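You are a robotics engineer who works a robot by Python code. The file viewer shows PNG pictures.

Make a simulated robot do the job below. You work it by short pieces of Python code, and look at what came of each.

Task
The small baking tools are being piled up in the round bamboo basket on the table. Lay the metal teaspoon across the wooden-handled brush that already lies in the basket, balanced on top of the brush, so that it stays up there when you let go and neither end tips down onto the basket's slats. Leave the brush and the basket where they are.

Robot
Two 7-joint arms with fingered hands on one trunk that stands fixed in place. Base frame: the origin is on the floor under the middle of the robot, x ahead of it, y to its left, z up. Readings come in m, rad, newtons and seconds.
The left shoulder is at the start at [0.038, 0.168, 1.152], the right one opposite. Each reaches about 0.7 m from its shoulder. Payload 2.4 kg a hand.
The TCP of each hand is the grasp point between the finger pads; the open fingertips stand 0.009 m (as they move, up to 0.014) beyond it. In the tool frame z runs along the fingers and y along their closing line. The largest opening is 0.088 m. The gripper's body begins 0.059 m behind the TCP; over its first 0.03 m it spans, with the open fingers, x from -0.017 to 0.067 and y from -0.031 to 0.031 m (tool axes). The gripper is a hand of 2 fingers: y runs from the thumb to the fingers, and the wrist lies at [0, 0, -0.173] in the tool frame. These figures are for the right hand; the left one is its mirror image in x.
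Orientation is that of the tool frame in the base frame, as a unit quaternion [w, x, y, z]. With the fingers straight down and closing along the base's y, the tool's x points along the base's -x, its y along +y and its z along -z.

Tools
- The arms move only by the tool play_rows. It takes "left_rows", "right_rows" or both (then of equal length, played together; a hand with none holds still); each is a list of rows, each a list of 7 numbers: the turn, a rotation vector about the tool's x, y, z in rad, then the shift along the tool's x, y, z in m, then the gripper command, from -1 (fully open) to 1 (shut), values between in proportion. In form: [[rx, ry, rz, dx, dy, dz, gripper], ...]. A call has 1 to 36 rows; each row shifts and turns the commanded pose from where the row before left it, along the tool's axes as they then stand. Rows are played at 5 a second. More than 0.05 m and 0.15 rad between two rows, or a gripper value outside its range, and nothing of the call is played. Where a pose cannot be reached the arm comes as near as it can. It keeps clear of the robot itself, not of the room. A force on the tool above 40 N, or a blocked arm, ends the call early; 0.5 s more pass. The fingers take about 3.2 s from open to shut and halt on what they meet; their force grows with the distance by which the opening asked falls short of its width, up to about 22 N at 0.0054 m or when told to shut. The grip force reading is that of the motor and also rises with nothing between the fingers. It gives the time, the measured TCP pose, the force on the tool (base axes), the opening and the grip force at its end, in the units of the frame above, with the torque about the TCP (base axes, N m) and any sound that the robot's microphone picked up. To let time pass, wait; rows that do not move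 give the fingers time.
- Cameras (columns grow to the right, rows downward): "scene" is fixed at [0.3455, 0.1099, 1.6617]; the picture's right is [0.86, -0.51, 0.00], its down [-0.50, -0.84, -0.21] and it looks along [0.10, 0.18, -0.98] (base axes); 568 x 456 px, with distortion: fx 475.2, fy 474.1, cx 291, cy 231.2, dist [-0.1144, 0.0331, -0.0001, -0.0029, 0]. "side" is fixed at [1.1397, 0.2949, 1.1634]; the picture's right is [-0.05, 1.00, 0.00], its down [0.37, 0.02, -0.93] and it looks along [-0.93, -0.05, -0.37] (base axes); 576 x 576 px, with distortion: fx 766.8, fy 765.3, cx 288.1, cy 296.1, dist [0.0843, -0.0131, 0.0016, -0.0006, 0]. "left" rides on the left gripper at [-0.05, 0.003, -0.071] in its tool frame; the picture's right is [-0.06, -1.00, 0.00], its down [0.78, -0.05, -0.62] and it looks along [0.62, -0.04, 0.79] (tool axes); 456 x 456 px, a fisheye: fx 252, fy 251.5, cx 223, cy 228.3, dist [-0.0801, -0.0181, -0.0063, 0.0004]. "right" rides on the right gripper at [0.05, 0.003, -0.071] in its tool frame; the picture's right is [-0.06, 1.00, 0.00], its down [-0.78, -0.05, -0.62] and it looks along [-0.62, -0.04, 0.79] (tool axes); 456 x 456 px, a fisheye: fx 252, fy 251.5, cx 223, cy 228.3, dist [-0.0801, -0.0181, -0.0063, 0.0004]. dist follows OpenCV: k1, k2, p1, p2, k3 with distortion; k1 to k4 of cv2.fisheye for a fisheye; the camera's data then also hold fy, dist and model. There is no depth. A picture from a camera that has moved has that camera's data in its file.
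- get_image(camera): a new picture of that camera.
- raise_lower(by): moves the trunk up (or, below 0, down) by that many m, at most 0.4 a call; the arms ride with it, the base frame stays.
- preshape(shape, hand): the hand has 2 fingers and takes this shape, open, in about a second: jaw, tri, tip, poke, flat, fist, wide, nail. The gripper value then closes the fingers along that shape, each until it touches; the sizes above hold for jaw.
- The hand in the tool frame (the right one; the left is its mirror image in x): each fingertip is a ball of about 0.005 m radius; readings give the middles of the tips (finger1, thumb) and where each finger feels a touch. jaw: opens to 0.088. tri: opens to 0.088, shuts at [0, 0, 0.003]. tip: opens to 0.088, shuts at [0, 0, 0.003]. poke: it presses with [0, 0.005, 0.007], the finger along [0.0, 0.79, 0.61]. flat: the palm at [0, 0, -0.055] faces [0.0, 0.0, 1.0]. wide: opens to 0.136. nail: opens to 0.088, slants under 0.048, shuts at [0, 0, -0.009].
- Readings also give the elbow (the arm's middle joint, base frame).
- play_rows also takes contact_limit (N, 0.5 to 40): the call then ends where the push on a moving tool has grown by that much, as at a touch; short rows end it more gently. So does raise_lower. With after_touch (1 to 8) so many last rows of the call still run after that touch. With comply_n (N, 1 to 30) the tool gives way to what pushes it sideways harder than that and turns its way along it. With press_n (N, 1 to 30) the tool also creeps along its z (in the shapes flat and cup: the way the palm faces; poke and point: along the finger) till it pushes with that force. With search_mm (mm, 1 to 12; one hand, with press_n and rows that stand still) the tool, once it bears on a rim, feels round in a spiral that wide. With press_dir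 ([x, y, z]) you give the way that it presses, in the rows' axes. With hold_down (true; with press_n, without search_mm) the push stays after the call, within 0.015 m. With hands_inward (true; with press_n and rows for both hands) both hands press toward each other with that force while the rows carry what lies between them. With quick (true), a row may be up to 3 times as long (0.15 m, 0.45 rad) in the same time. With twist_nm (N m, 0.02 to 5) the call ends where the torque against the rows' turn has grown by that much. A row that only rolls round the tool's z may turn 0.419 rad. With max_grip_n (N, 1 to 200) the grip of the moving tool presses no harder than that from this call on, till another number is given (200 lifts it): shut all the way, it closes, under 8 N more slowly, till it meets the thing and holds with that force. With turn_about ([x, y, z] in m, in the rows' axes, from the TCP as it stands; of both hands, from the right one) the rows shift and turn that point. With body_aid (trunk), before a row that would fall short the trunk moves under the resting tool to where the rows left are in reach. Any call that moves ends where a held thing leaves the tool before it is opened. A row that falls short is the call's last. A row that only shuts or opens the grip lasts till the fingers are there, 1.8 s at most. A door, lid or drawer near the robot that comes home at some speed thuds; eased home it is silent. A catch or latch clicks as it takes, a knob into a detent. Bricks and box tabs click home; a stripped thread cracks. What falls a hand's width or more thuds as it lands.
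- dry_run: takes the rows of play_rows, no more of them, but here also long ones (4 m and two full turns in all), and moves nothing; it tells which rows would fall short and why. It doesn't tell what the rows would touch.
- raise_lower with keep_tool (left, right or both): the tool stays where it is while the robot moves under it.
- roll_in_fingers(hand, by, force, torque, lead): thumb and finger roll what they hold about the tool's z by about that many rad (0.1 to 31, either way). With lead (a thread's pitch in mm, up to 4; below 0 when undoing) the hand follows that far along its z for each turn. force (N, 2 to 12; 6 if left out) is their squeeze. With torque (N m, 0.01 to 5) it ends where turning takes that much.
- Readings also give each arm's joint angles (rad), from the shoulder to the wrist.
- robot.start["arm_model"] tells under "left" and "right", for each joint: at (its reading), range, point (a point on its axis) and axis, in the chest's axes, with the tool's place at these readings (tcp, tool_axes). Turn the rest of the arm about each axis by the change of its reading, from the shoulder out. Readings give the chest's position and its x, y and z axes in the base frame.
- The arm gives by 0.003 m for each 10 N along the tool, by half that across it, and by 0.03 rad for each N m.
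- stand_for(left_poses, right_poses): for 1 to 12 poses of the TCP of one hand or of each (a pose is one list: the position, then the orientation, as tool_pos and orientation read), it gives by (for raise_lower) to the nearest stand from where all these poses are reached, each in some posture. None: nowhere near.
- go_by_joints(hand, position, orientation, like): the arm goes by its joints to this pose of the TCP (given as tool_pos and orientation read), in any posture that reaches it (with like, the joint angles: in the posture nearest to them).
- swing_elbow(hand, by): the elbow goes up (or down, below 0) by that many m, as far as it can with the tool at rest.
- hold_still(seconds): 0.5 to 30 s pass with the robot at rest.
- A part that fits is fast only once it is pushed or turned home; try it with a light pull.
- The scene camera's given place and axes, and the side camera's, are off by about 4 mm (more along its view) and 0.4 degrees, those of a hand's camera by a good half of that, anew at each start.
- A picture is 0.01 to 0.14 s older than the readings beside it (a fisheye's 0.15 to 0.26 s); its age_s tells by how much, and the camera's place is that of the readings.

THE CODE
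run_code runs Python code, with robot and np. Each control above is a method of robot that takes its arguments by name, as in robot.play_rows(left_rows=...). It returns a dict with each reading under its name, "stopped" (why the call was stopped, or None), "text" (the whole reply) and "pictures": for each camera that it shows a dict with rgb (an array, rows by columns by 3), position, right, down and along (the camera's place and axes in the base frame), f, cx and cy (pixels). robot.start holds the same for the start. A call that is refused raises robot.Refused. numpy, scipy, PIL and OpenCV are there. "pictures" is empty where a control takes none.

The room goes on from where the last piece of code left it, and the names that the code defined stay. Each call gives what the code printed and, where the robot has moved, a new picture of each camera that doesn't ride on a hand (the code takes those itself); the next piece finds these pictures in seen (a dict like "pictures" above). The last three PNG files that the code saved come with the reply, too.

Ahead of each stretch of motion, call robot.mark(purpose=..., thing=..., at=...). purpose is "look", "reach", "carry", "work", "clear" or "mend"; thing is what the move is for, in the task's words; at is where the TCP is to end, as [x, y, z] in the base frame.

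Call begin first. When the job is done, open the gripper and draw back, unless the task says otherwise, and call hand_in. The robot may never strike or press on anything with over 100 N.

Request:
begin()

```text
The code runs in /workdir/runs/start0.
time_s: 0.0
left_tool_pos: [0.3005, 0.3734, 1.0727]
left_orientation: [0.0, 0.0, 1.0, -0.002]
left_contact_force: [0.9, 0.5, -0.6]
left_torque: [-0.01, 0.02, -0.01]
left_gripper_width: 0.0878
left_grip_force: 0.0
left_shape: jaw
left_fingertips: [[-0.0001, 0.0486, 0.0031], [0.0007, -0.0494, 0.0035]]
left_joint angles: [0.696, 1.471, -0.195, 1.922, 1.644, -2.002, 1.977]
left_elbow: [0.0787, 0.4371, 1.1439]
right_tool_pos: [0.3552, 0.0451, 1.0741]
right_orientation: [0.0, 0.001, 1.0, -0.001]
right_contact_force: [0.0, 0.5, 0.5]
right_torque: [0.02, -0.04, 0.01]
right_gripper_width: 0.0876
right_grip_force: 0.1
right_shape: jaw
right_fingertips: [[-0.0004, 0.0493, 0.0047], [0.0004, -0.049, 0.0033]]
right_joint angles: [1.56, 0.141, -1.124, 1.674, 1.527, -2.012, -0.066]
right_elbow: [0.3104, -0.1852, 1.1414]
trunk travel left (down, up): [-0.382, 0.468]
chest position: [0.0224, 0.0012, 1.1528]
chest axes: [[0.9972, -0.0001, -0.0742], [0.0, 1.0, -0.0017], [0.0742, 0.0017, 0.9972]]
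at 0 s; pictures: scene, side
```

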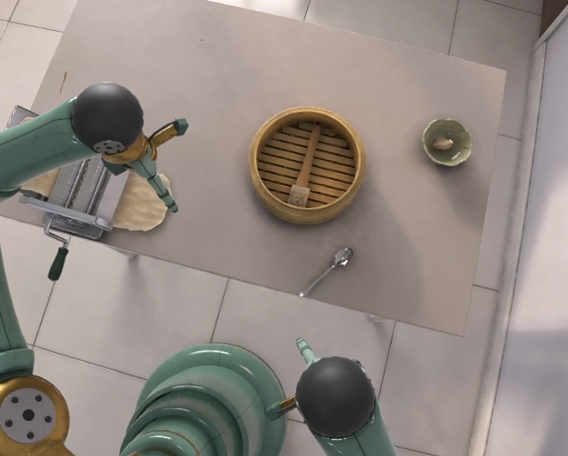

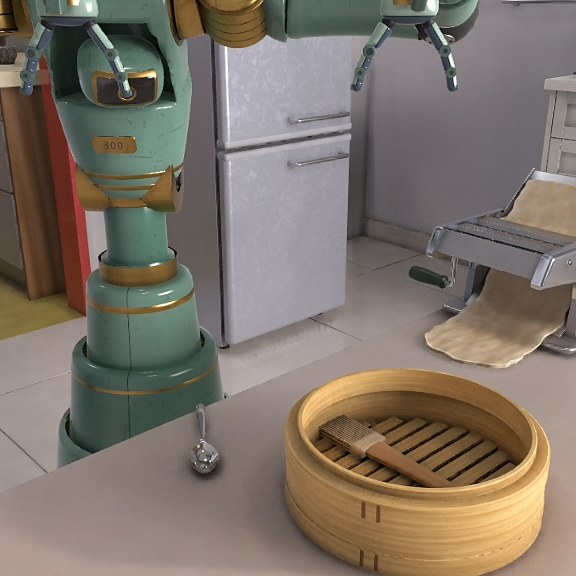

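```python
import cv2, pickle
from PIL import Image
S=robot.start
print(S.keys())
for k,p in S['pictures'].items():
    print(k,{a:b for a,b in p.items() if a!='rgb'})
def crop(p,x0,y0,x1,y1,s,name):
    im=Image.fromarray(p['rgb'] if isinstance(p,dict) else p).crop((x0,y0,x1,y1)).resize(((x1-x0)*s,(y1-y0)*s),Image.BICUBIC); im.save(name)
crop(S['pictures']['scene'],230,90,390,310,5,'a.png')
crop(S['pictures']['side'],160,350,576,576,3,'b.png')
r=robot.get_image(camera='right')
print(r['text'])
print({a:b for a,b in r['pictures']['right'].items() if a!='rgb'})
crop(r['pictures']['right'],0,0,456,456,2,'c.png')
print(S['arm_model'])
```

```text
dict_keys(['stopped', 'text', 'time_s', 'left_tool_pos', 'left_orientation', 'left_contact_force', 'left_torque', 'left_gripper_width', 'left_grip_force', 'left_shape', 'left_fingertips', 'left_joint angles', 'left_elbow', 'right_tool_pos', 'right_orientation', 'right_contact_force', 'right_torque', 'right_gripper_width', 'right_grip_force', 'right_shape', 'right_fingertips', 'right_joint angles', 'right_elbow', 'trunk travel left (down, up)', 'chest position', 'chest axes', 'pictures', 'arm_model'])
scene {'position': array([0.3455, 0.1099, 1.6617]), 'right': array([ 0.8623, -0.5065,  0.    ]), 'down': array([-0.4956, -0.8438, -0.2058]), 'along': array([ 0.1042,  0.1774, -0.9786]), 'f': 475.2, 'cx': 291.0, 'cy': 231.2, 'fy': 474.1, 'dist': array([-1.144e-01,  3.310e-02, -1.000e-04, -2.900e-03,  0.000e+00]), 'model': 'radial', 'age_s': 0.049}
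right {'position': array([0.3038, 0.0481, 1.1447]), 'right': array([ 0.0622,  0.998 , -0.0011]), 'down': array([ 0.785 , -0.0483,  0.6176]), 'along': array([ 0.6163, -0.0393, -0.7865]), 'f': 252.0, 'cx': 223.0, 'cy': 228.3, 'fy': 251.5, 'dist': array([-0.0801, -0.0181, -0.0063,  0.0004]), 'model': 'fisheye', 'age_s': 0.196}
left {'position': array([0.3509, 0.378 , 1.1448]), 'right': array([ 0.0612, -0.9981,  0.0011]), 'down': array([-0.7832, -0.0473,  0.62  ]), 'along': array([-0.6187, -0.0389, -0.7847]), 'f': 252.0, 'cx': 223.0, 'cy': 228.3, 'fy': 251.5, 'dist': array([-0.0801, -0.0181, -0.0063,  0.0004]), 'model': 'fisheye', 'age_s': 0.231}
side {'position': array([1.1397, 0.2949, 1.1634]), 'right': array([-0.0514,  0.9987,  0.    ]), 'down': array([ 0.3685,  0.019 , -0.9295]), 'along': array([-0.9282, -0.0478, -0.3689]), 'f': 766.8, 'cx': 288.1, 'cy': 296.1, 'fy': 765.3, 'dist': array([ 0.0843, -0.0131,  0.0016, -0.0006,  0.    ]), 'model': 'radial', 'age_s': 0.041}
taken
{'position': array([0.3038, 0.0481, 1.1447]), 'right': array([ 0.0622,  0.998 , -0.0011]), 'down': array([ 0.785 , -0.0483,  0.6176]), 'along': array([ 0.6163, -0.0393, -0.7865]), 'f': 252.0, 'cx': 223.0, 'cy': 228.3, 'fy': 251.5, 'dist': array([-0.0801, -0.0181, -0.0063,  0.0004]), 'model': 'fisheye', 'age_s': 0.196}
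{'left': {'at': [0.69656, 1.47166, -0.1953, 1.92178, 1.64445, -2.00277, 1.97816], 'range': [[-1.15192, 2.96706], [-0.40143, 2.56563], [-2.56563, 2.56563], [0.03491, 2.51327], [-2.86234, 2.86234], [-2.00713, 2.00713], [-3.00197, 3.00197]], 'point': [[0.0163, 0.1017, 0.0004], [0.0163, 0.1658, 0.0005], [0.0215, 0.2466, -0.0055], [0.0576, 0.4344, -0.0062], [0.1313, 0.431, 0.0348], [0.2671, 0.3698, 0.1162], [0.2713, 0.3699, 0.0614]], 'axis': [[0.0001, -1.0, -0.0017], [0.765, -0.001, 0.644], [-0.0636, -0.9952, 0.074], [0.4801, -0.0956, -0.872], [-0.7996, 0.361, -0.4799], [-0.395, -0.9181, -0.0325], [-0.076, -0.0026, 0.9971]], 'slides': [False, False, False, False, False, False, False], 'tcp': [0.2802, 0.3702, -0.0564], 'tool_axes': [[-0.9971, 0.0002, -0.076], [0.0, 1.0, 0.0026], [0.076, 0.0026, -0.9971]]}, 'right': {'at': [1.56102, 0.14067, -1.12329, 1.67325, 1.52804, -2.01202, -0.0672], 'range': [[-1.15192, 2.96706], [-0.40143, 2.56563], [-2.56563, 2.56563], [0.03491, 2.51327], [-2.86234, 2.86234], [-2.00713, 2.00713], [-3.00197, 3.00197]], 'point': [[0.0164, -0.1057, 0.0], [0.0164, -0.1698, -0.0001], [0.0967, -0.1812, -0.0006], [0.2877, -0.1832, 0.01], [0.3172, -0.1125, 0.0455], [0.3218, 0.0405, 0.1188], [0.326, 0.0406, 0.064]], 'axis': [[0.0001, -1.0, -0.0017], [-0.0065, 0.0017, -1.0], [0.9901, -0.14, -0.0067], [-0.0547, -0.43, 0.9012], [0.0271, 0.9015, 0.4318], [0.9949, -0.0664, 0.0762], [0.0765, 0.0015, -0.9971]], 'slides': [False, False, False, False, False, False, False], 'tcp': [0.3351, 0.0408, -0.0538], 'tool_axes': [[-0.9971, -0.0007, -0.0765], [-0.0008, 1.0, 0.0015], [0.0765, 0.0015, -0.9971]]}}
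at 0 s; pictures: a.png, b.png, c.png
```

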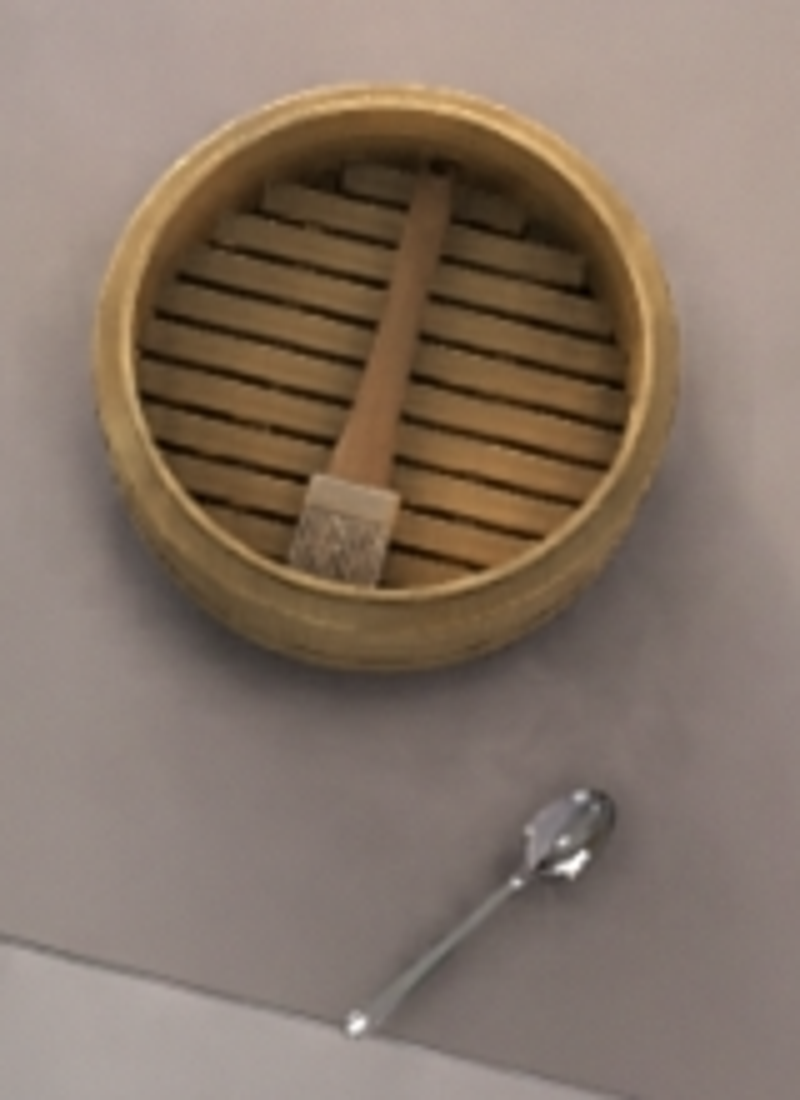

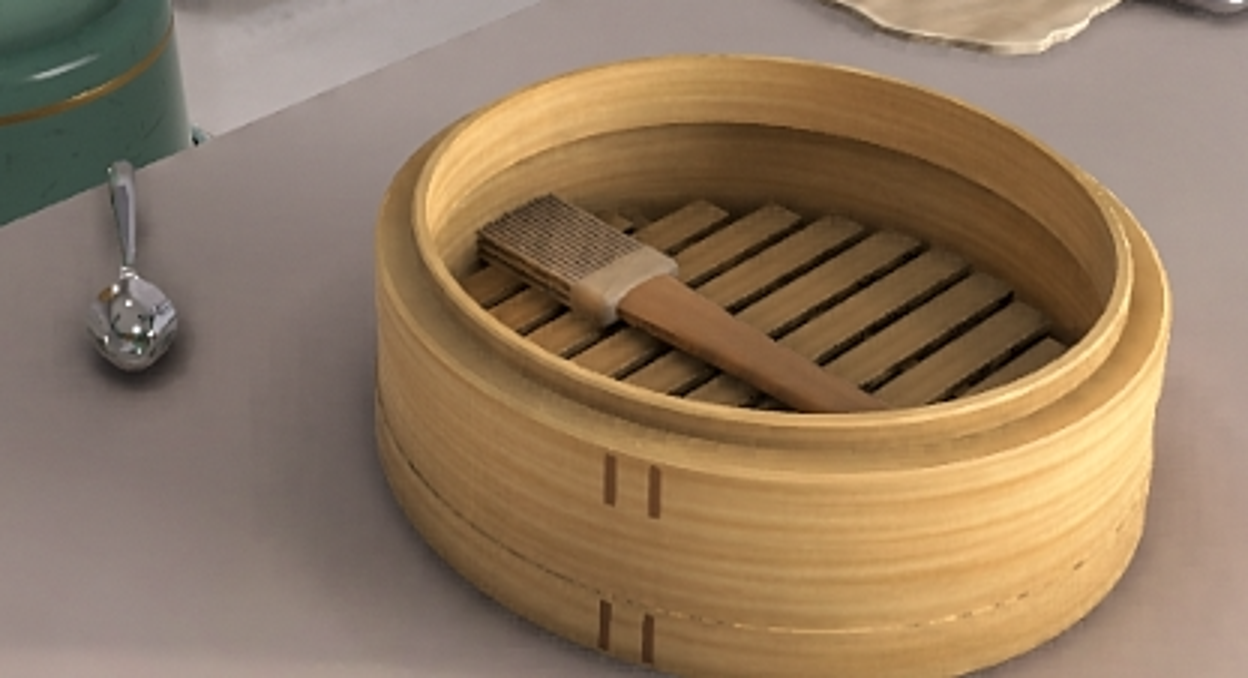

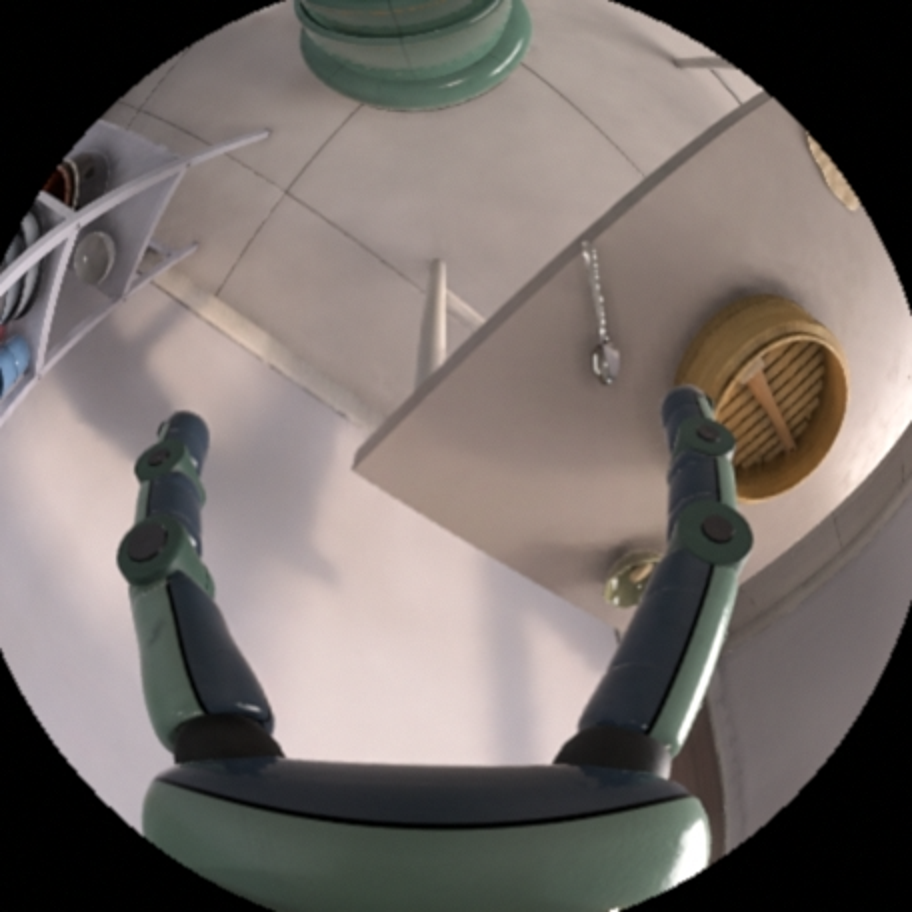

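```python
from scipy.spatial.transform import Rotation as Rot
from scipy.optimize import least_squares
def K(p): return np.array([[p['f'],0,p['cx']],[0,p['fy'],p['cy']],[0,0,1.]])
def Rm(p): return np.array([p['right'],p['down'],p['along']]).T
def ray(p,uv):
    uv=np.array(uv,float).reshape(1,1,2)
    if p['model']=='fisheye': n=cv2.fisheye.undistortPoints(uv,K(p),np.array(p['dist']))
    else: n=cv2.undistortPoints(uv,K(p),np.array(p['dist']))
    d=Rm(p)@np.array([*n.ravel(),1]); return np.array(p['position']),d/np.linalg.norm(d)
def proj(p,X):
    X=np.atleast_2d(X); c=((X-p['position'])@Rm(p)).astype(float)
    if p['model']=='fisheye': uv,_=cv2.fisheye.projectPoints(c.reshape(-1,1,3),np.zeros(3),np.zeros(3),K(p),np.array(p['dist']))
    else: uv,_=cv2.projectPoints(c.reshape(-1,1,3),np.zeros(3),np.zeros(3),K(p),np.array(p['dist']))
    return uv.reshape(-1,2)
def tri(*obs):
    A=np.zeros((3,3));b=np.zeros(3);rs=[]
    for p,uv in obs:
        o,d=ray(p,uv);M=np.eye(3)-np.outer(d,d);A+=M;b+=M@o;rs.append((o,M))
    X=np.linalg.solve(A,b)
    return X.round(4),[round(float(np.linalg.norm(M@(X-o))),4) for o,M in rs]
def onz(p,uv,z):
    o,d=ray(p,uv);return o+d*(z-o[2])/d[2]
P0=S['pictures'];sc=P0['scene'];sd=P0['side'];rc=P0['right']
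crop(sc,290,235,370,310,12,'a.png')
crop(sd,170,395,240,485,11,'b.png')
crop(rc,280,110,440,260,6,'c.png')
```

```text
at 0 s; pictures: a.png, b.png, c.png
```

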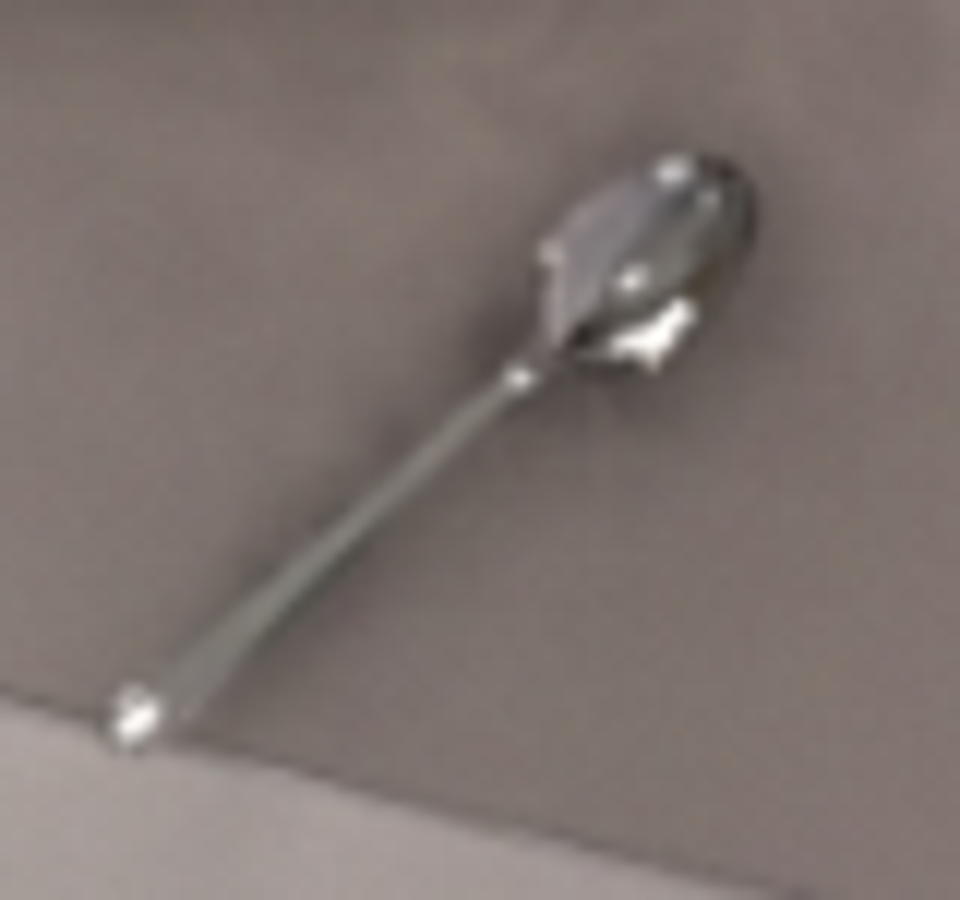

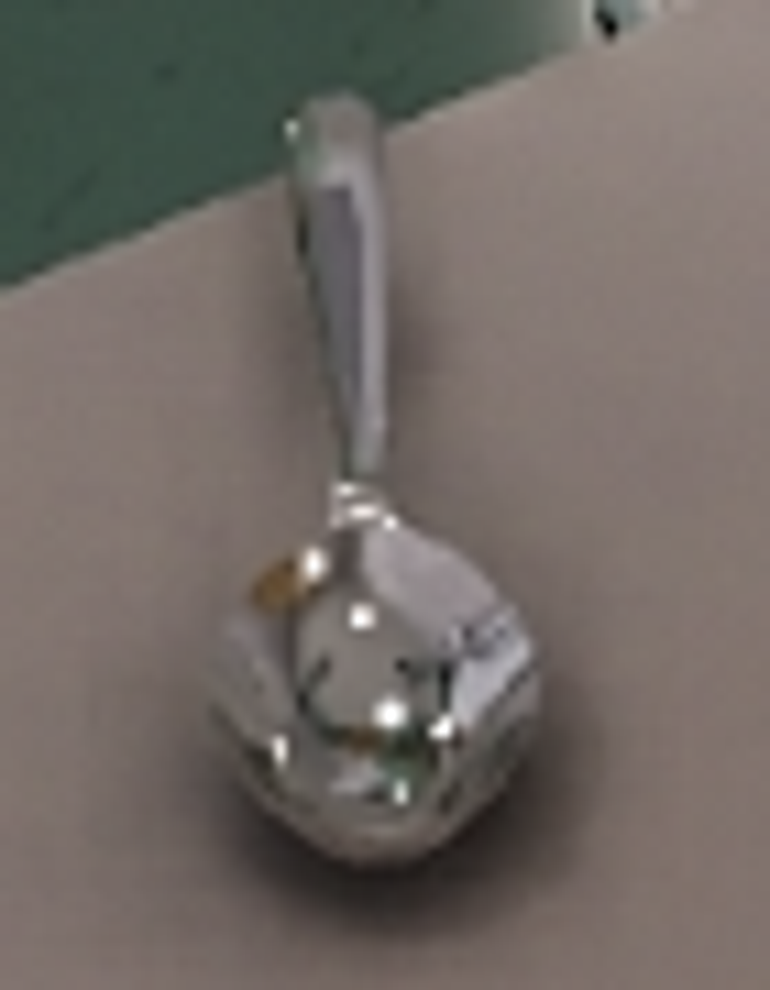

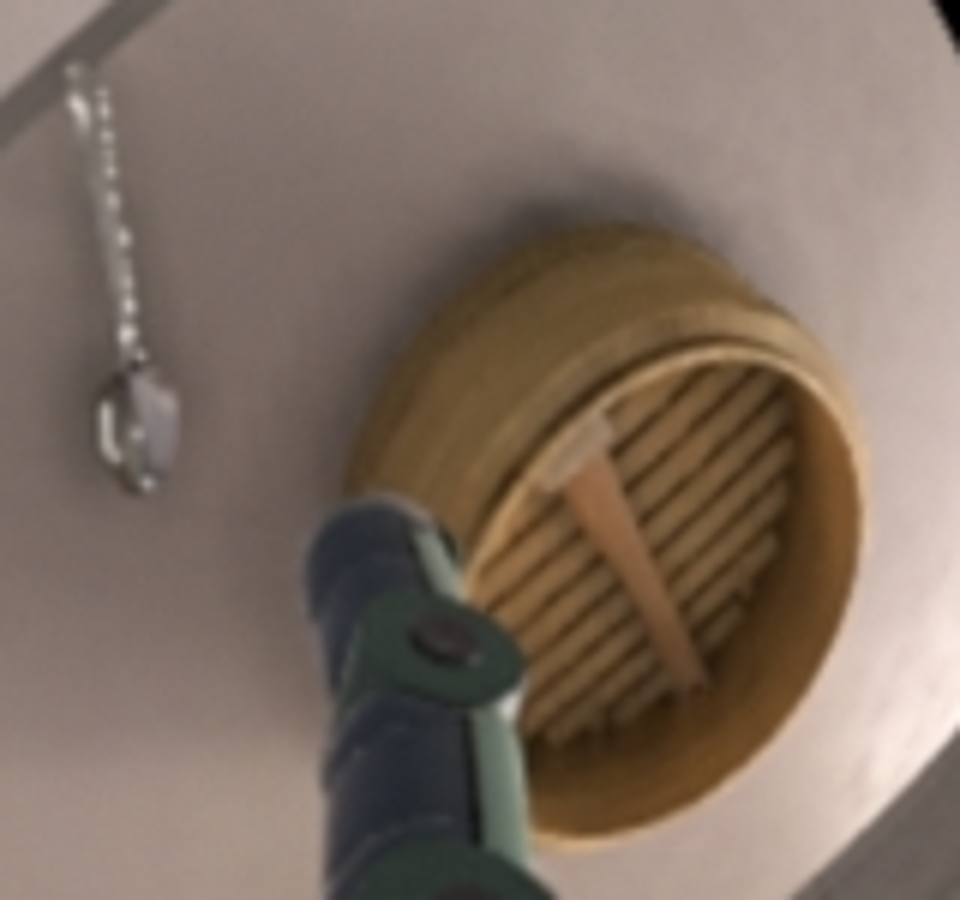

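```python
def U(x0,y0,s): return lambda x,y:(x0+(x+.5)/s-.5,y0+(y+.5)/s-.5)
a=U(290,235,12);b=U(170,395,11);c=U(280,110,6)
print('end',tri((sc,a(115,738)),(sd,b(335,92))),tri((sc,a(115,738)),(sd,b(335,92)),(rc,c(82,62))))
print('neck',tri((sc,a(550,350)),(sd,b(360,520))),tri((sc,a(550,350)),(sd,b(360,520)),(rc,c(130,358))))
print('tip',tri((sc,a(738,168)),(sd,b(380,868))),tri((sc,a(738,168)),(sd,b(380,868)),(rc,c(145,495))))
a=U(230,90,5);b=U(160,350,3)
print('fer L',tri((sc,a(313,475)),(sd,b(678,265))))
print('fer R',tri((sc,a(400,492)),(sd,b(608,300))))
print('fer L2',tri((sc,a(305,505)),(sd,b(645,246))))
print('fer R2',tri((sc,a(395,522)),(sd,b(575,280))))
print('table corner',tri((sc,(464,335)),(rc,(178,234))))
crop(sc,275,110,335,215,9,'a.png')
crop(sd,305,400,475,500,7,'b.png')
crop(P0['left'],0,0,456,456,2,'c.png')
```

```text
end (array([0.3925, 0.1584, 0.7361]), [0.0003, 0.0003]) (array([0.3955, 0.1589, 0.7386]), [0.0032, 0.0007, 0.0029])
neck (array([0.4849, 0.176 , 0.745 ]), [0.0004, 0.0004]) (array([0.487 , 0.1761, 0.7471]), [0.0025, 0.0007, 0.0023])
tip (array([0.5286, 0.1854, 0.7385]), [0.0015, 0.0015]) (array([0.5333, 0.1859, 0.7441]), [0.006, 0.0023, 0.0053])
fer L (array([0.4916, 0.3552, 0.759 ]), [0.0012, 0.0012])
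fer R (array([0.5173, 0.3313, 0.7615]), [0.0015, 0.0015])
fer L2 (array([0.4824, 0.3454, 0.7602]), [0.0008, 0.0008])
fer R2 (array([0.5089, 0.3213, 0.7631]), [0.0014, 0.0014])
table corner (array([ 0.6281, -0.0685,  0.7427]), [0.0015, 0.0015])
at 0 s; pictures: a.png, b.png, c.png
```

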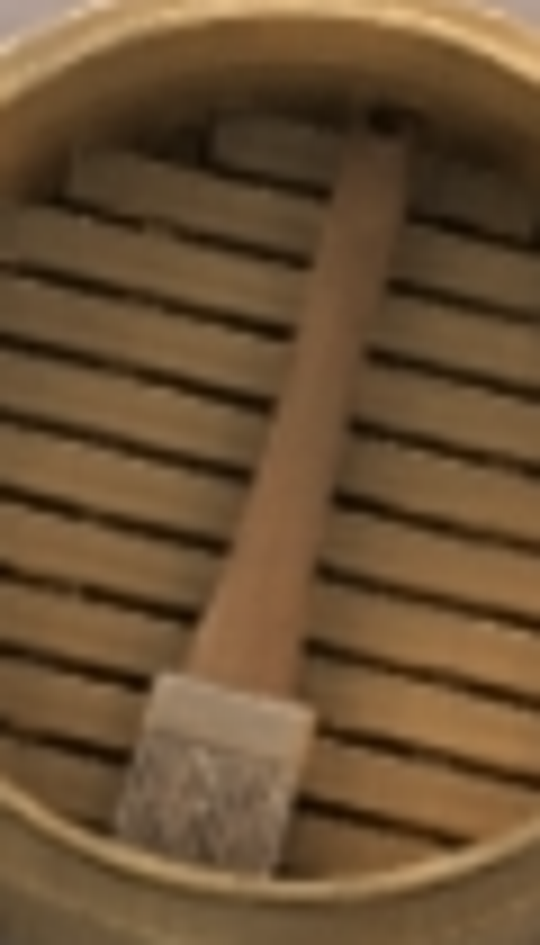

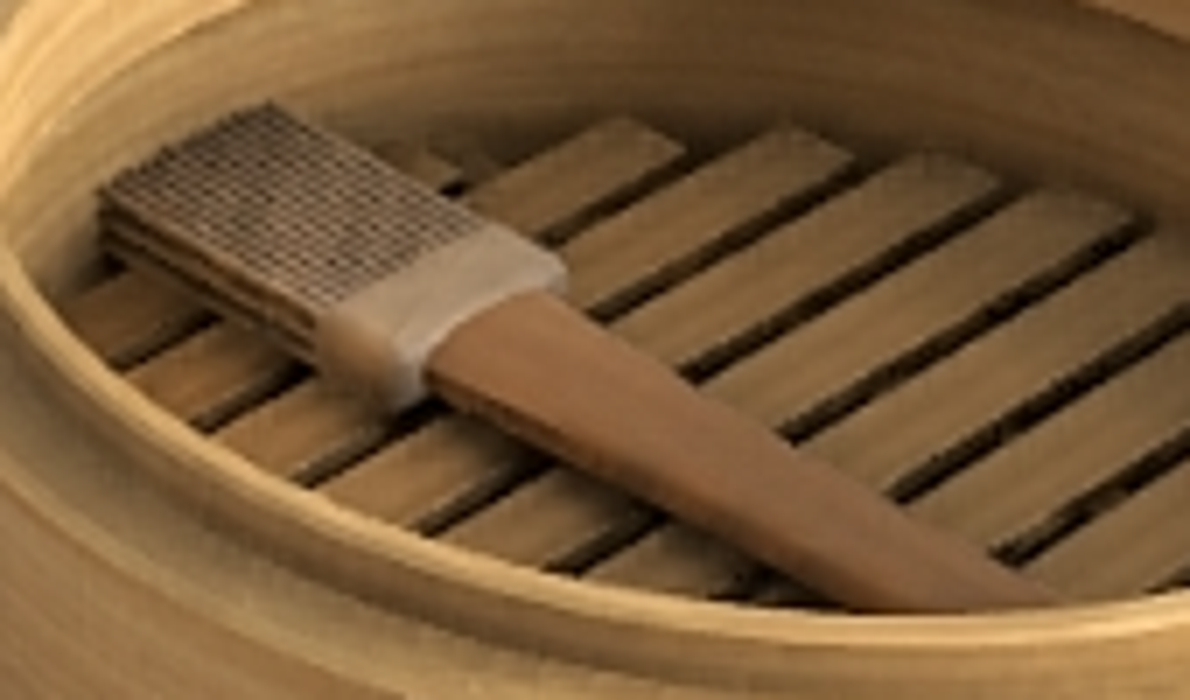

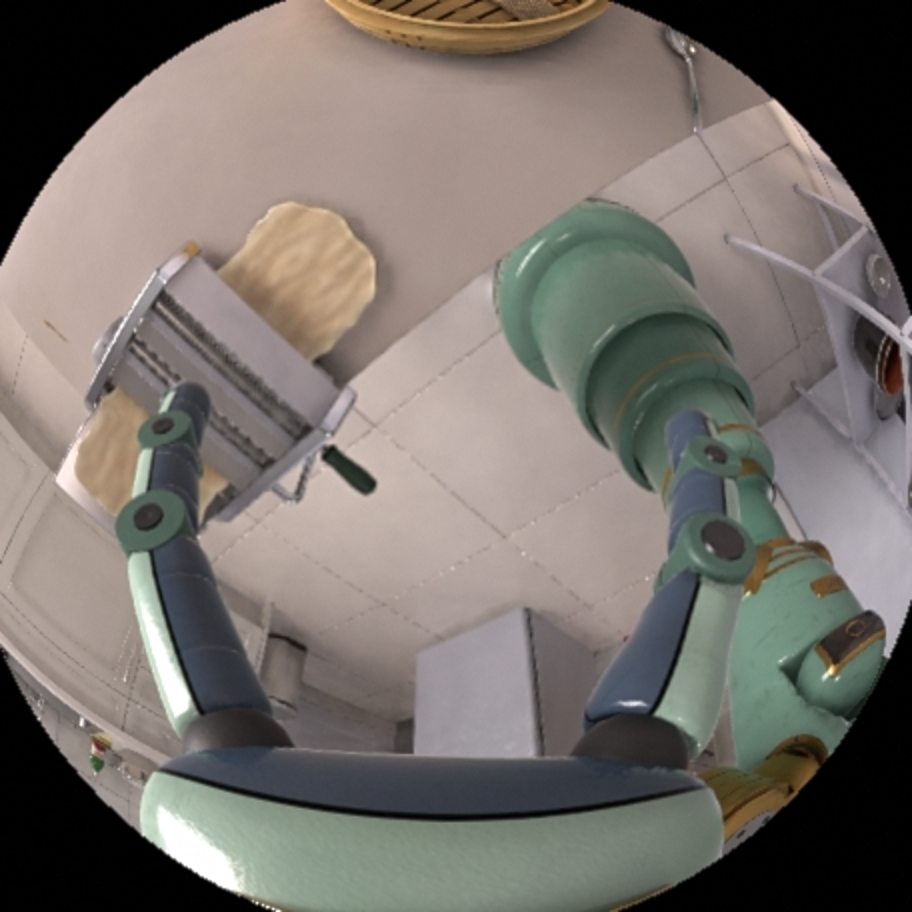

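```python
a=U(230,90,5);b=U(160,350,3);c=U(280,110,6)
# inner edge of top lip
ps=[a(*q) for q in [(390,108),(138,350),(390,588),(642,355),(205,185),(570,180),(205,512),(575,512)]]
pd=[b(*q) for q in [(424,215),(1118,260),(850,413),(600,377),(1050,360),(480,305)]]
def circ(x,n=720):
    t=np.linspace(0,2*np.pi,n);return np.c_[x[0]+x[3]*np.cos(t),x[1]+x[3]*np.sin(t),np.full(n,x[2])]
def res(x):
    o=[]
    for p,L in((sc,ps),(sd,pd)):
        for uv in L: o.append(np.linalg.norm(onz(p,uv,x[2])[:2]-x[:2])-x[3])
    return o
f=least_squares(res,[.53,.37,.8,.09]);print(f.x,np.round(f.fun,4));rim=f.x
def overlay(p,box,s,name,curves=(),pts=()):
    x0,y0,x1,y1=box
    im=np.array(Image.fromarray(p['rgb']).crop(box).resize(((x1-x0)*s,(y1-y0)*s),Image.BICUBIC))
    T=lambda X:((proj(p,X)-[x0,y0]+.5)*s-.5).round().astype(np.int32)
    cols=[(255,0,0),(0,255,0),(0,128,255),(255,255,0),(255,0,255),(0,255,255)]
    for i,C in enumerate(curves): cv2.polylines(im,[T(np.array(C))],False,cols[i%6],1,cv2.LINE_AA)
    for i,X in enumerate(pts): cv2.circle(im,tuple(int(v) for v in T(np.array(X))[0]),3,cols[i%6],-1)
    Image.fromarray(im).save(name)
cs=[circ(rim),circ([rim[0],rim[1],.732,.107])]
overlay(sc,(230,90,390,250),6,'a.png',cs);overlay(sd,(270,350,576,576),4,'b.png',cs);overlay(rc,(280,110,440,260),6,'c.png',cs)
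# table edge
for z in(.725,.73,.735,.74):
    A=onz(sc,a(0,935),z);B=onz(sc,(464,335),z);d=(B-A)/np.linalg.norm(B-A);n=np.array([-d[1],d[0],0])
    print(z,[round(float((onz(sd,q,z)-A)@n),4) for q in (b(0,226),b(540,0),(0,492))],d)
```

```text
[0.53695302 0.37409177 0.80520308 0.0976858 ] [-0.0014 -0.0019  0.0012 -0.0005 -0.0027 -0.0005  0.0005  0.0004  0.0008
  0.0049 -0.0005 -0.0003  0.0011 -0.0014]
0.725 [-0.0115, -0.0106, -0.0128] [ 7.11336025e-01 -7.02852090e-01 -2.32693909e-16]
0.73 [-0.0039, -0.003, -0.0053] [ 0.71133602 -0.70285209  0.        ]
0.735 [0.0037, 0.0046, 0.0023] [ 0.71133602 -0.70285209  0.        ]
0.74 [0.0112, 0.0121, 0.0099] [ 0.71133602 -0.70285209  0.        ]
at 0 s; pictures: a.png, b.png, c.png
```

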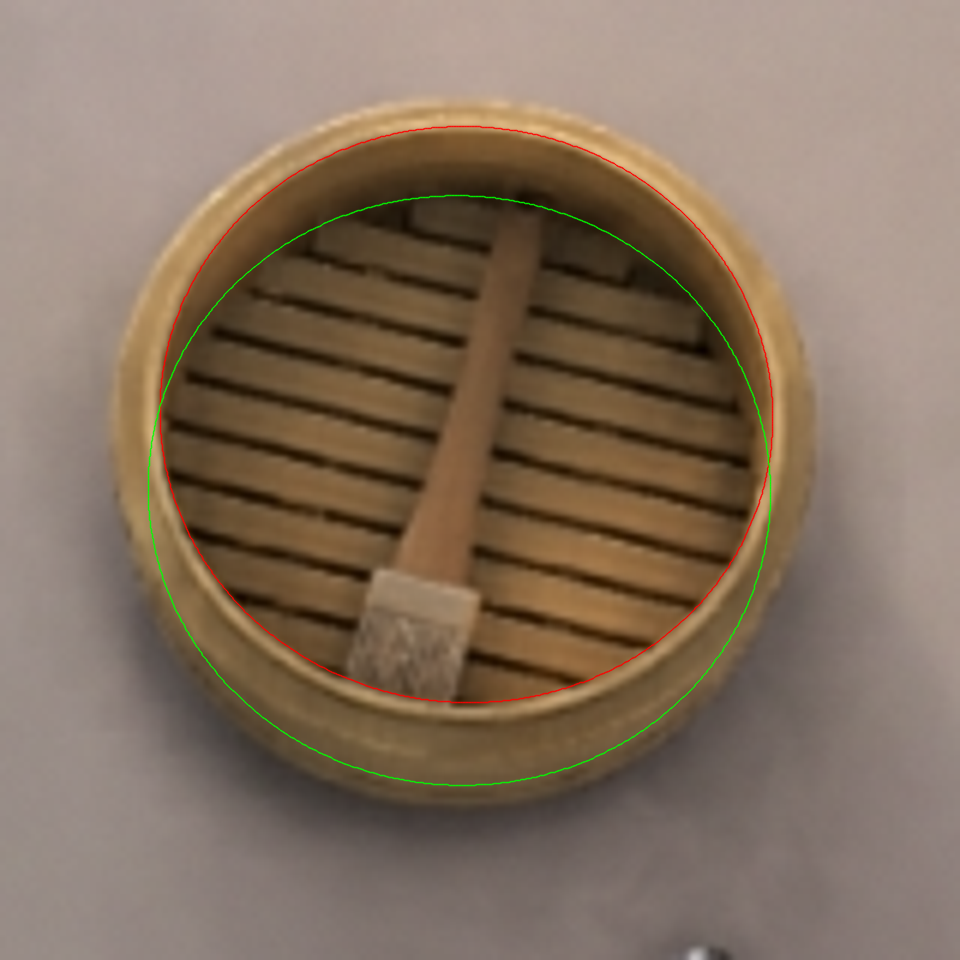

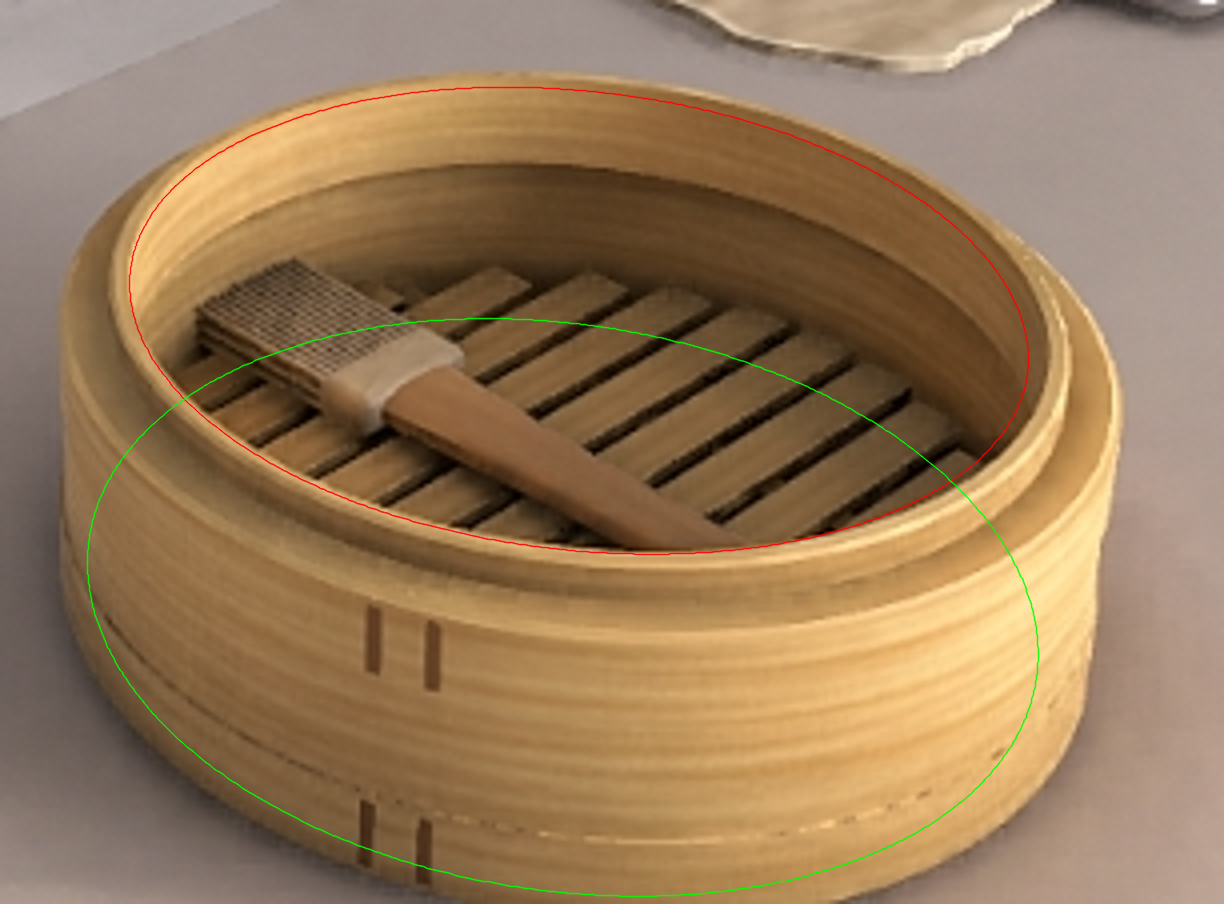

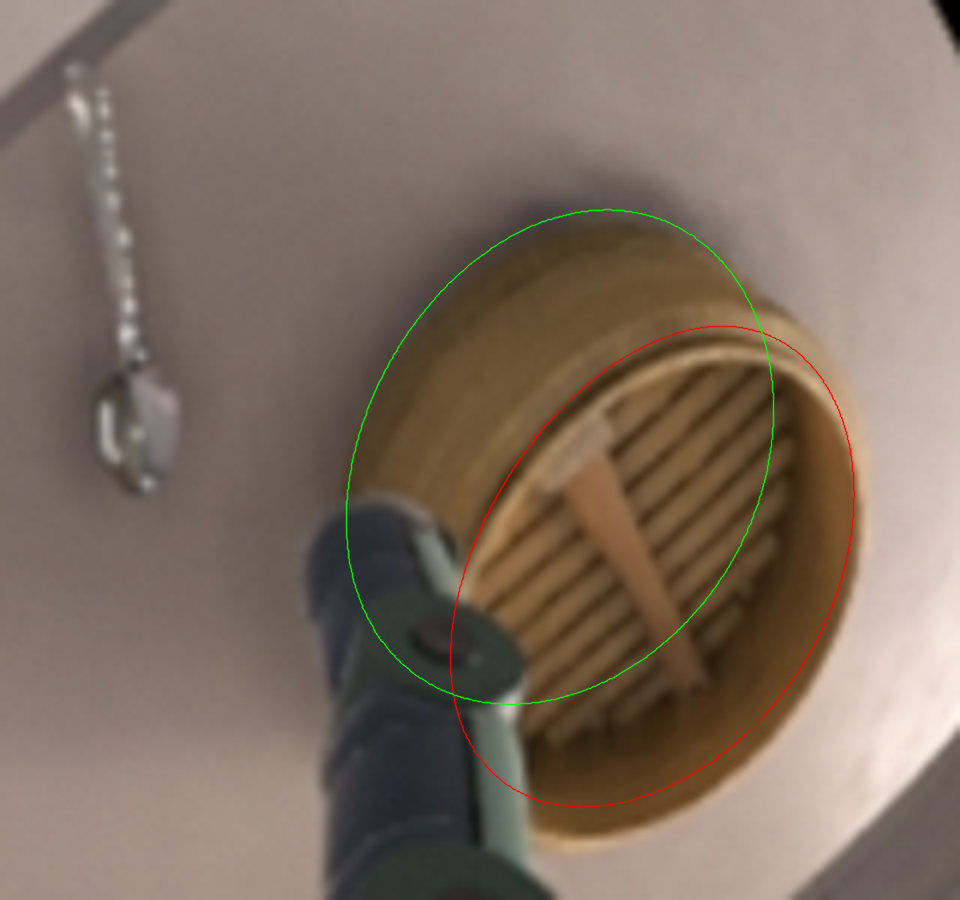

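```python
def Rq(q): return Rot.from_quat([q[1],q[2],q[3],q[0]])
def qR(R): q=R.as_quat(); return [q[3],q[0],q[1],q[2]]
def Rdown(yaw,pitch=0): return Rot.from_euler('z',yaw,degrees=True)*Rot.from_euler('y',180+pitch,degrees=True)
G=lambda w:float(np.clip(1-2*w/0.088,-1,1))
def rows_for(p,R,poses):
    rows=[];p=np.array(p,float)
    for q,Q,g in poses:
        rows.append([*map(float,(R.inv()*Q).as_rotvec()),*map(float,R.inv().apply(np.array(q)-p)),float(g)]);p=np.array(q,float);R=Q
    return rows
def seg(p,R,q,Q,n,g0,g1=None,ctrl=None,ease=True):
    g1=g0 if g1 is None else g1;p=np.array(p,float);q=np.array(q,float);rv=(R.inv()*Q).as_rotvec();o=[]
    for i in range(1,n+1):
        u=i/n;t=(0.5*u+0.5*(3*u*u-2*u**3)) if ease else u
        if ctrl is None: x=p+(q-p)*t
        else:
            L=[p]+[np.array(c,float) for c in ctrl]+[q]
            while len(L)>1: L=[L[j]*(1-t)+L[j+1]*t for j in range(len(L)-1)]
            x=L[0]
        o.append((x,R*Rot.from_rotvec(rv*t),g0+(g1-g0)*u))
    return o
last=S
def cur(): return np.array(last['left_tool_pos']),Rq(last['left_orientation'])
def show(r):
    for k,v in r.items():
        if k.startswith('left') or k in('stopped','time_s','chest position') or 'sound' in k: print(k,v)
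p,R=cur()
A=[0.425,0.235,0.805]
path=seg(p,R,A,Rdown(11),11,-1)
full=path+[([.468,.173,.742],Rdown(11),-1),([.468,.173,.85],Rdown(11),-1),([.51,.35,.85],Rdown(-44),-1),([.51,.35,.77],Rdown(-44),-1)]
print(robot.dry_run(left_rows=rows_for(p,R,full))['text'])
```

```text
left hand would fall short: row 15 (row 15: the arm is stretched; short by 0.06 m and 0.0 rad; the last pose is in reach with the trunk moved by -0.05 m; with body_aid the robot looks for a place from which the rows are in reach)
left fingertips at the last pose, as now bent (base frame): [[0.542, 0.386, 0.769], [0.473, 0.315, 0.768]]
at 0 s; pictures: scene, side
```

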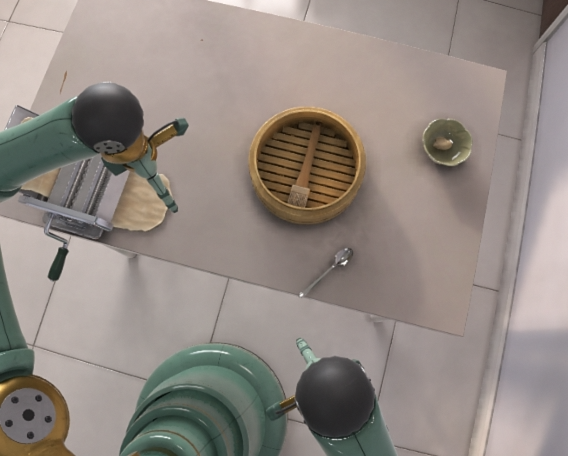

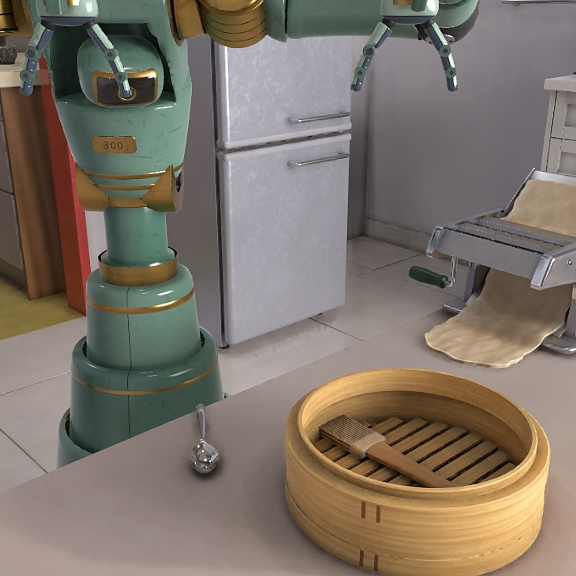

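```python
ps_=[[.468,.173,.74,*qR(Rdown(11))],[.52,.36,.86,*qR(Rdown(-44))],[.535,.375,.755,*qR(Rdown(-44))]]
print(robot.stand_for(left_poses=ps_)['text'])
m=S['arm_model']['left'];pt=np.array(m['point'])
print(np.linalg.norm(pt[3]-pt[1]),np.linalg.norm(pt[5]-pt[3]))
for dz in(0,.05,.1,.15,.2):
    print(dz,np.linalg.norm(np.array([.525,.36,.765+.173])-[.038,.168,1.152-dz]))
```

```text
by: None
0.2718391803989999 0.25108797263110794
0 0.5655342606774589
0.05 0.5485699590754127
0.1 0.5357508749409561
0.15 0.5273793700932944
0.2 0.5236687884531596
at 0 s; pictures: scene, side
```

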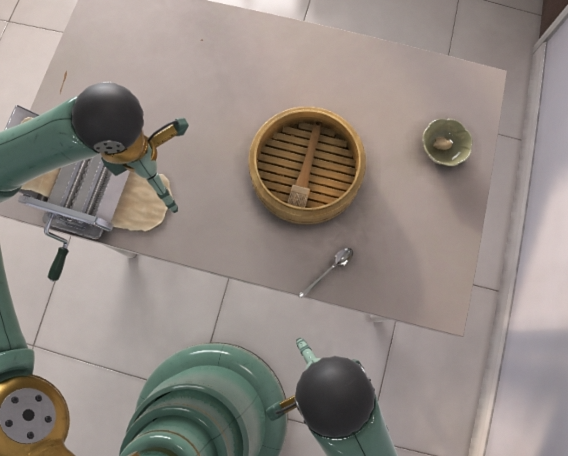

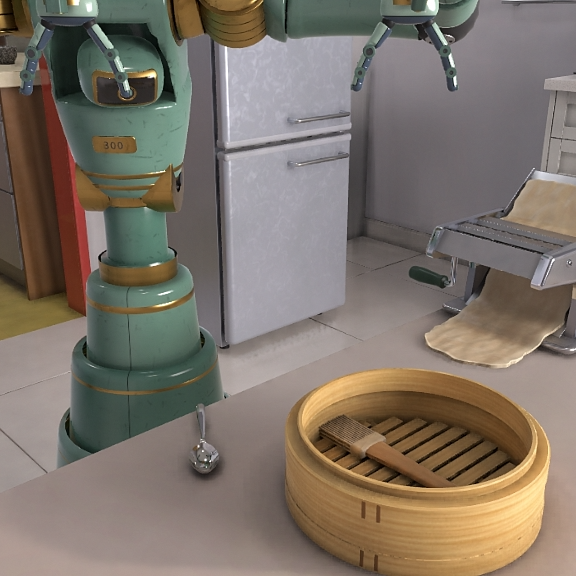

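```python
print(Rdown(0,-20).apply([0,0,1]))
for pitch in(0,-10,-20,-30):
  for tg in([.50,.338],[.513,.352],[.53,.37]):
    ps_=[[.468,.173,.74,*qR(Rdown(11,pitch))],[*tg,.85,*qR(Rdown(-42,pitch))],[*tg,.76,*qR(Rdown(-42,pitch))]]
    print(pitch,tg,robot.stand_for(left_poses=ps_)['text'])
```

```text
[ 0.34202014  0.         -0.93969262]
0 [0.5, 0.338] by: -0.2
0 [0.513, 0.352] by: -0.3
0 [0.53, 0.37] by: None
-10 [0.5, 0.338] by: -0.2
-10 [0.513, 0.352] by: -0.2
-10 [0.53, 0.37] by: -0.2
-20 [0.5, 0.338] by: -0.3
-20 [0.513, 0.352] by: -0.3
-20 [0.53, 0.37] by: -0.3
-30 [0.5, 0.338] by: -0.3
-30 [0.513, 0.352] by: -0.3
-30 [0.53, 0.37] by: -0.3
at 0 s; pictures: scene, side
```

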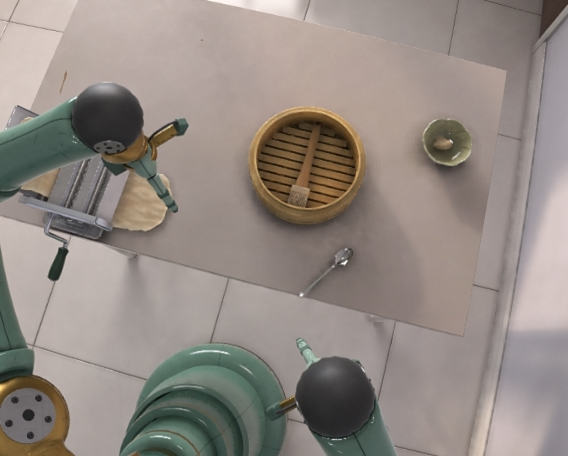

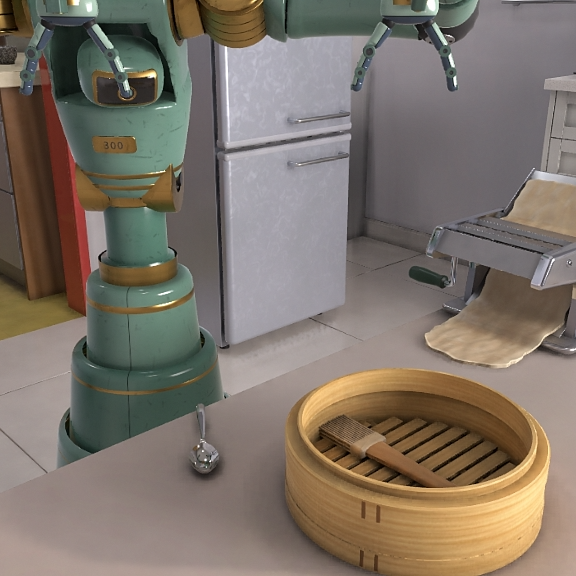

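```python
for pitch in(0,-8,-15,-22):
    L=[[.468,.173,.74,*qR(Rdown(11,pitch))],[.513,.352,.84,*qR(Rdown(-42,pitch))],[.513,.352,.76,*qR(Rdown(-42,pitch))]]
    print(pitch,[robot.stand_for(left_poses=[q])['text'] for q in L])
lc=P0['left']
print('crank end',tri((sc,(52,279)),(sd,(410,271)),(lc,(186,244))))
print('crank in',tri((sc,(64,248)),(sd,(447,282)),(lc,(164,226))))
print('side plate front',tri((sc,(110,226)),(lc,(175,196))))
print('dough tip',onz(sc,(168,200),.735),onz(sc,(150,230),.735))
for uv in[(20,200),(110,226),(128,172)]: print(onz(sc,uv,.85))
```

```text
0 ['by: -0.2', 'by: -0.2', 'by: -0.3']
-8 ['by: -0.1', 'by: -0.2', 'by: -0.3']
-15 ['by: -0.1', 'by: -0.2', 'by: -0.3']
-22 ['by: -0.1', 'by: -0.2', 'by: -0.3']
crank end (array([-0.0095,  0.4307,  0.7517]), [0.0019, 0.0028, 0.0044])
crank in (array([0.0374, 0.4771, 0.7515]), [0.0035, 0.0028, 0.0019])
side plate front (array([0.1537, 0.4386, 0.8214]), [0.0003, 0.0003])
dough tip [0.26150671 0.46056962 0.735     ] [0.20120461 0.42346291 0.735     ]
[0.0345323  0.55827312 0.85      ]
[0.16005955 0.42768166 0.85      ]
[0.23265587 0.50183145 0.85      ]
at 0 s; pictures: scene, side
```

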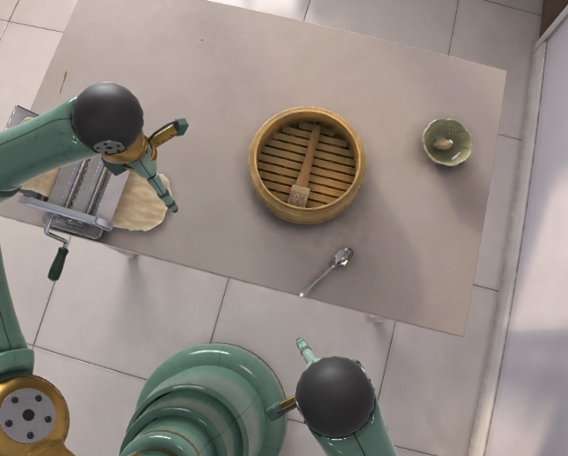

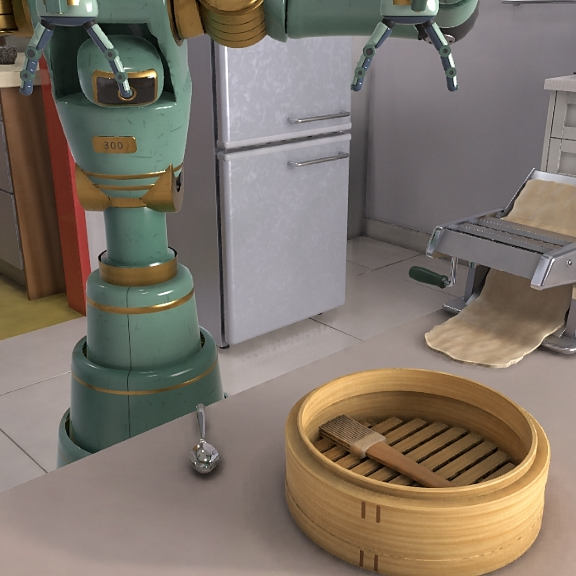

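```python
p,R=cur()
A0=[0.445,0.24,1.0]
path=seg(p,R,A0,Rdown(11,-15),8,-1)
rows=rows_for(p,R,path)
d=robot.dry_run(left_rows=rows)['text'];print(d)
if 'short' not in d:
    robot.mark(purpose='reach',thing='metal teaspoon',at=[0.468,0.173,0.742])
    last=robot.play_rows(left_rows=rows);show(last)
    L0=robot.get_image(camera='left')['pictures']['left'];crop(L0,0,0,456,456,2,'c.png')
```

```text
every row is in reach
left fingertips at the last pose, as now bent (base frame): [[0.434, 0.288, 0.998], [0.453, 0.191, 0.998]]
stopped None
time_s 2.7
left_tool_pos [0.4438, 0.2391, 1.0007]
left_orientation [0.13, -0.095, 0.987, 0.014]
left_contact_force [0.2, 0.8, -0.2]
left_torque [-0.02, -0.02, -0.05]
left_gripper_width 0.0878
left_grip_force 0.1
left_shape jaw
left_fingertips [[-0.0001, 0.0486, 0.0031], [0.0007, -0.0494, 0.0035]]
left_joint angles [1.147, 0.909, -0.829, 1.815, 1.124, -1.798, 2.445]
left_elbow [0.2066, 0.3695, 1.0806]
left joints allow a turn about the tool's z of [5.411, -0.698]
chest position [0.0222, 0.0022, 1.1531]
at 3 s; pictures: scene, side, c.png
```

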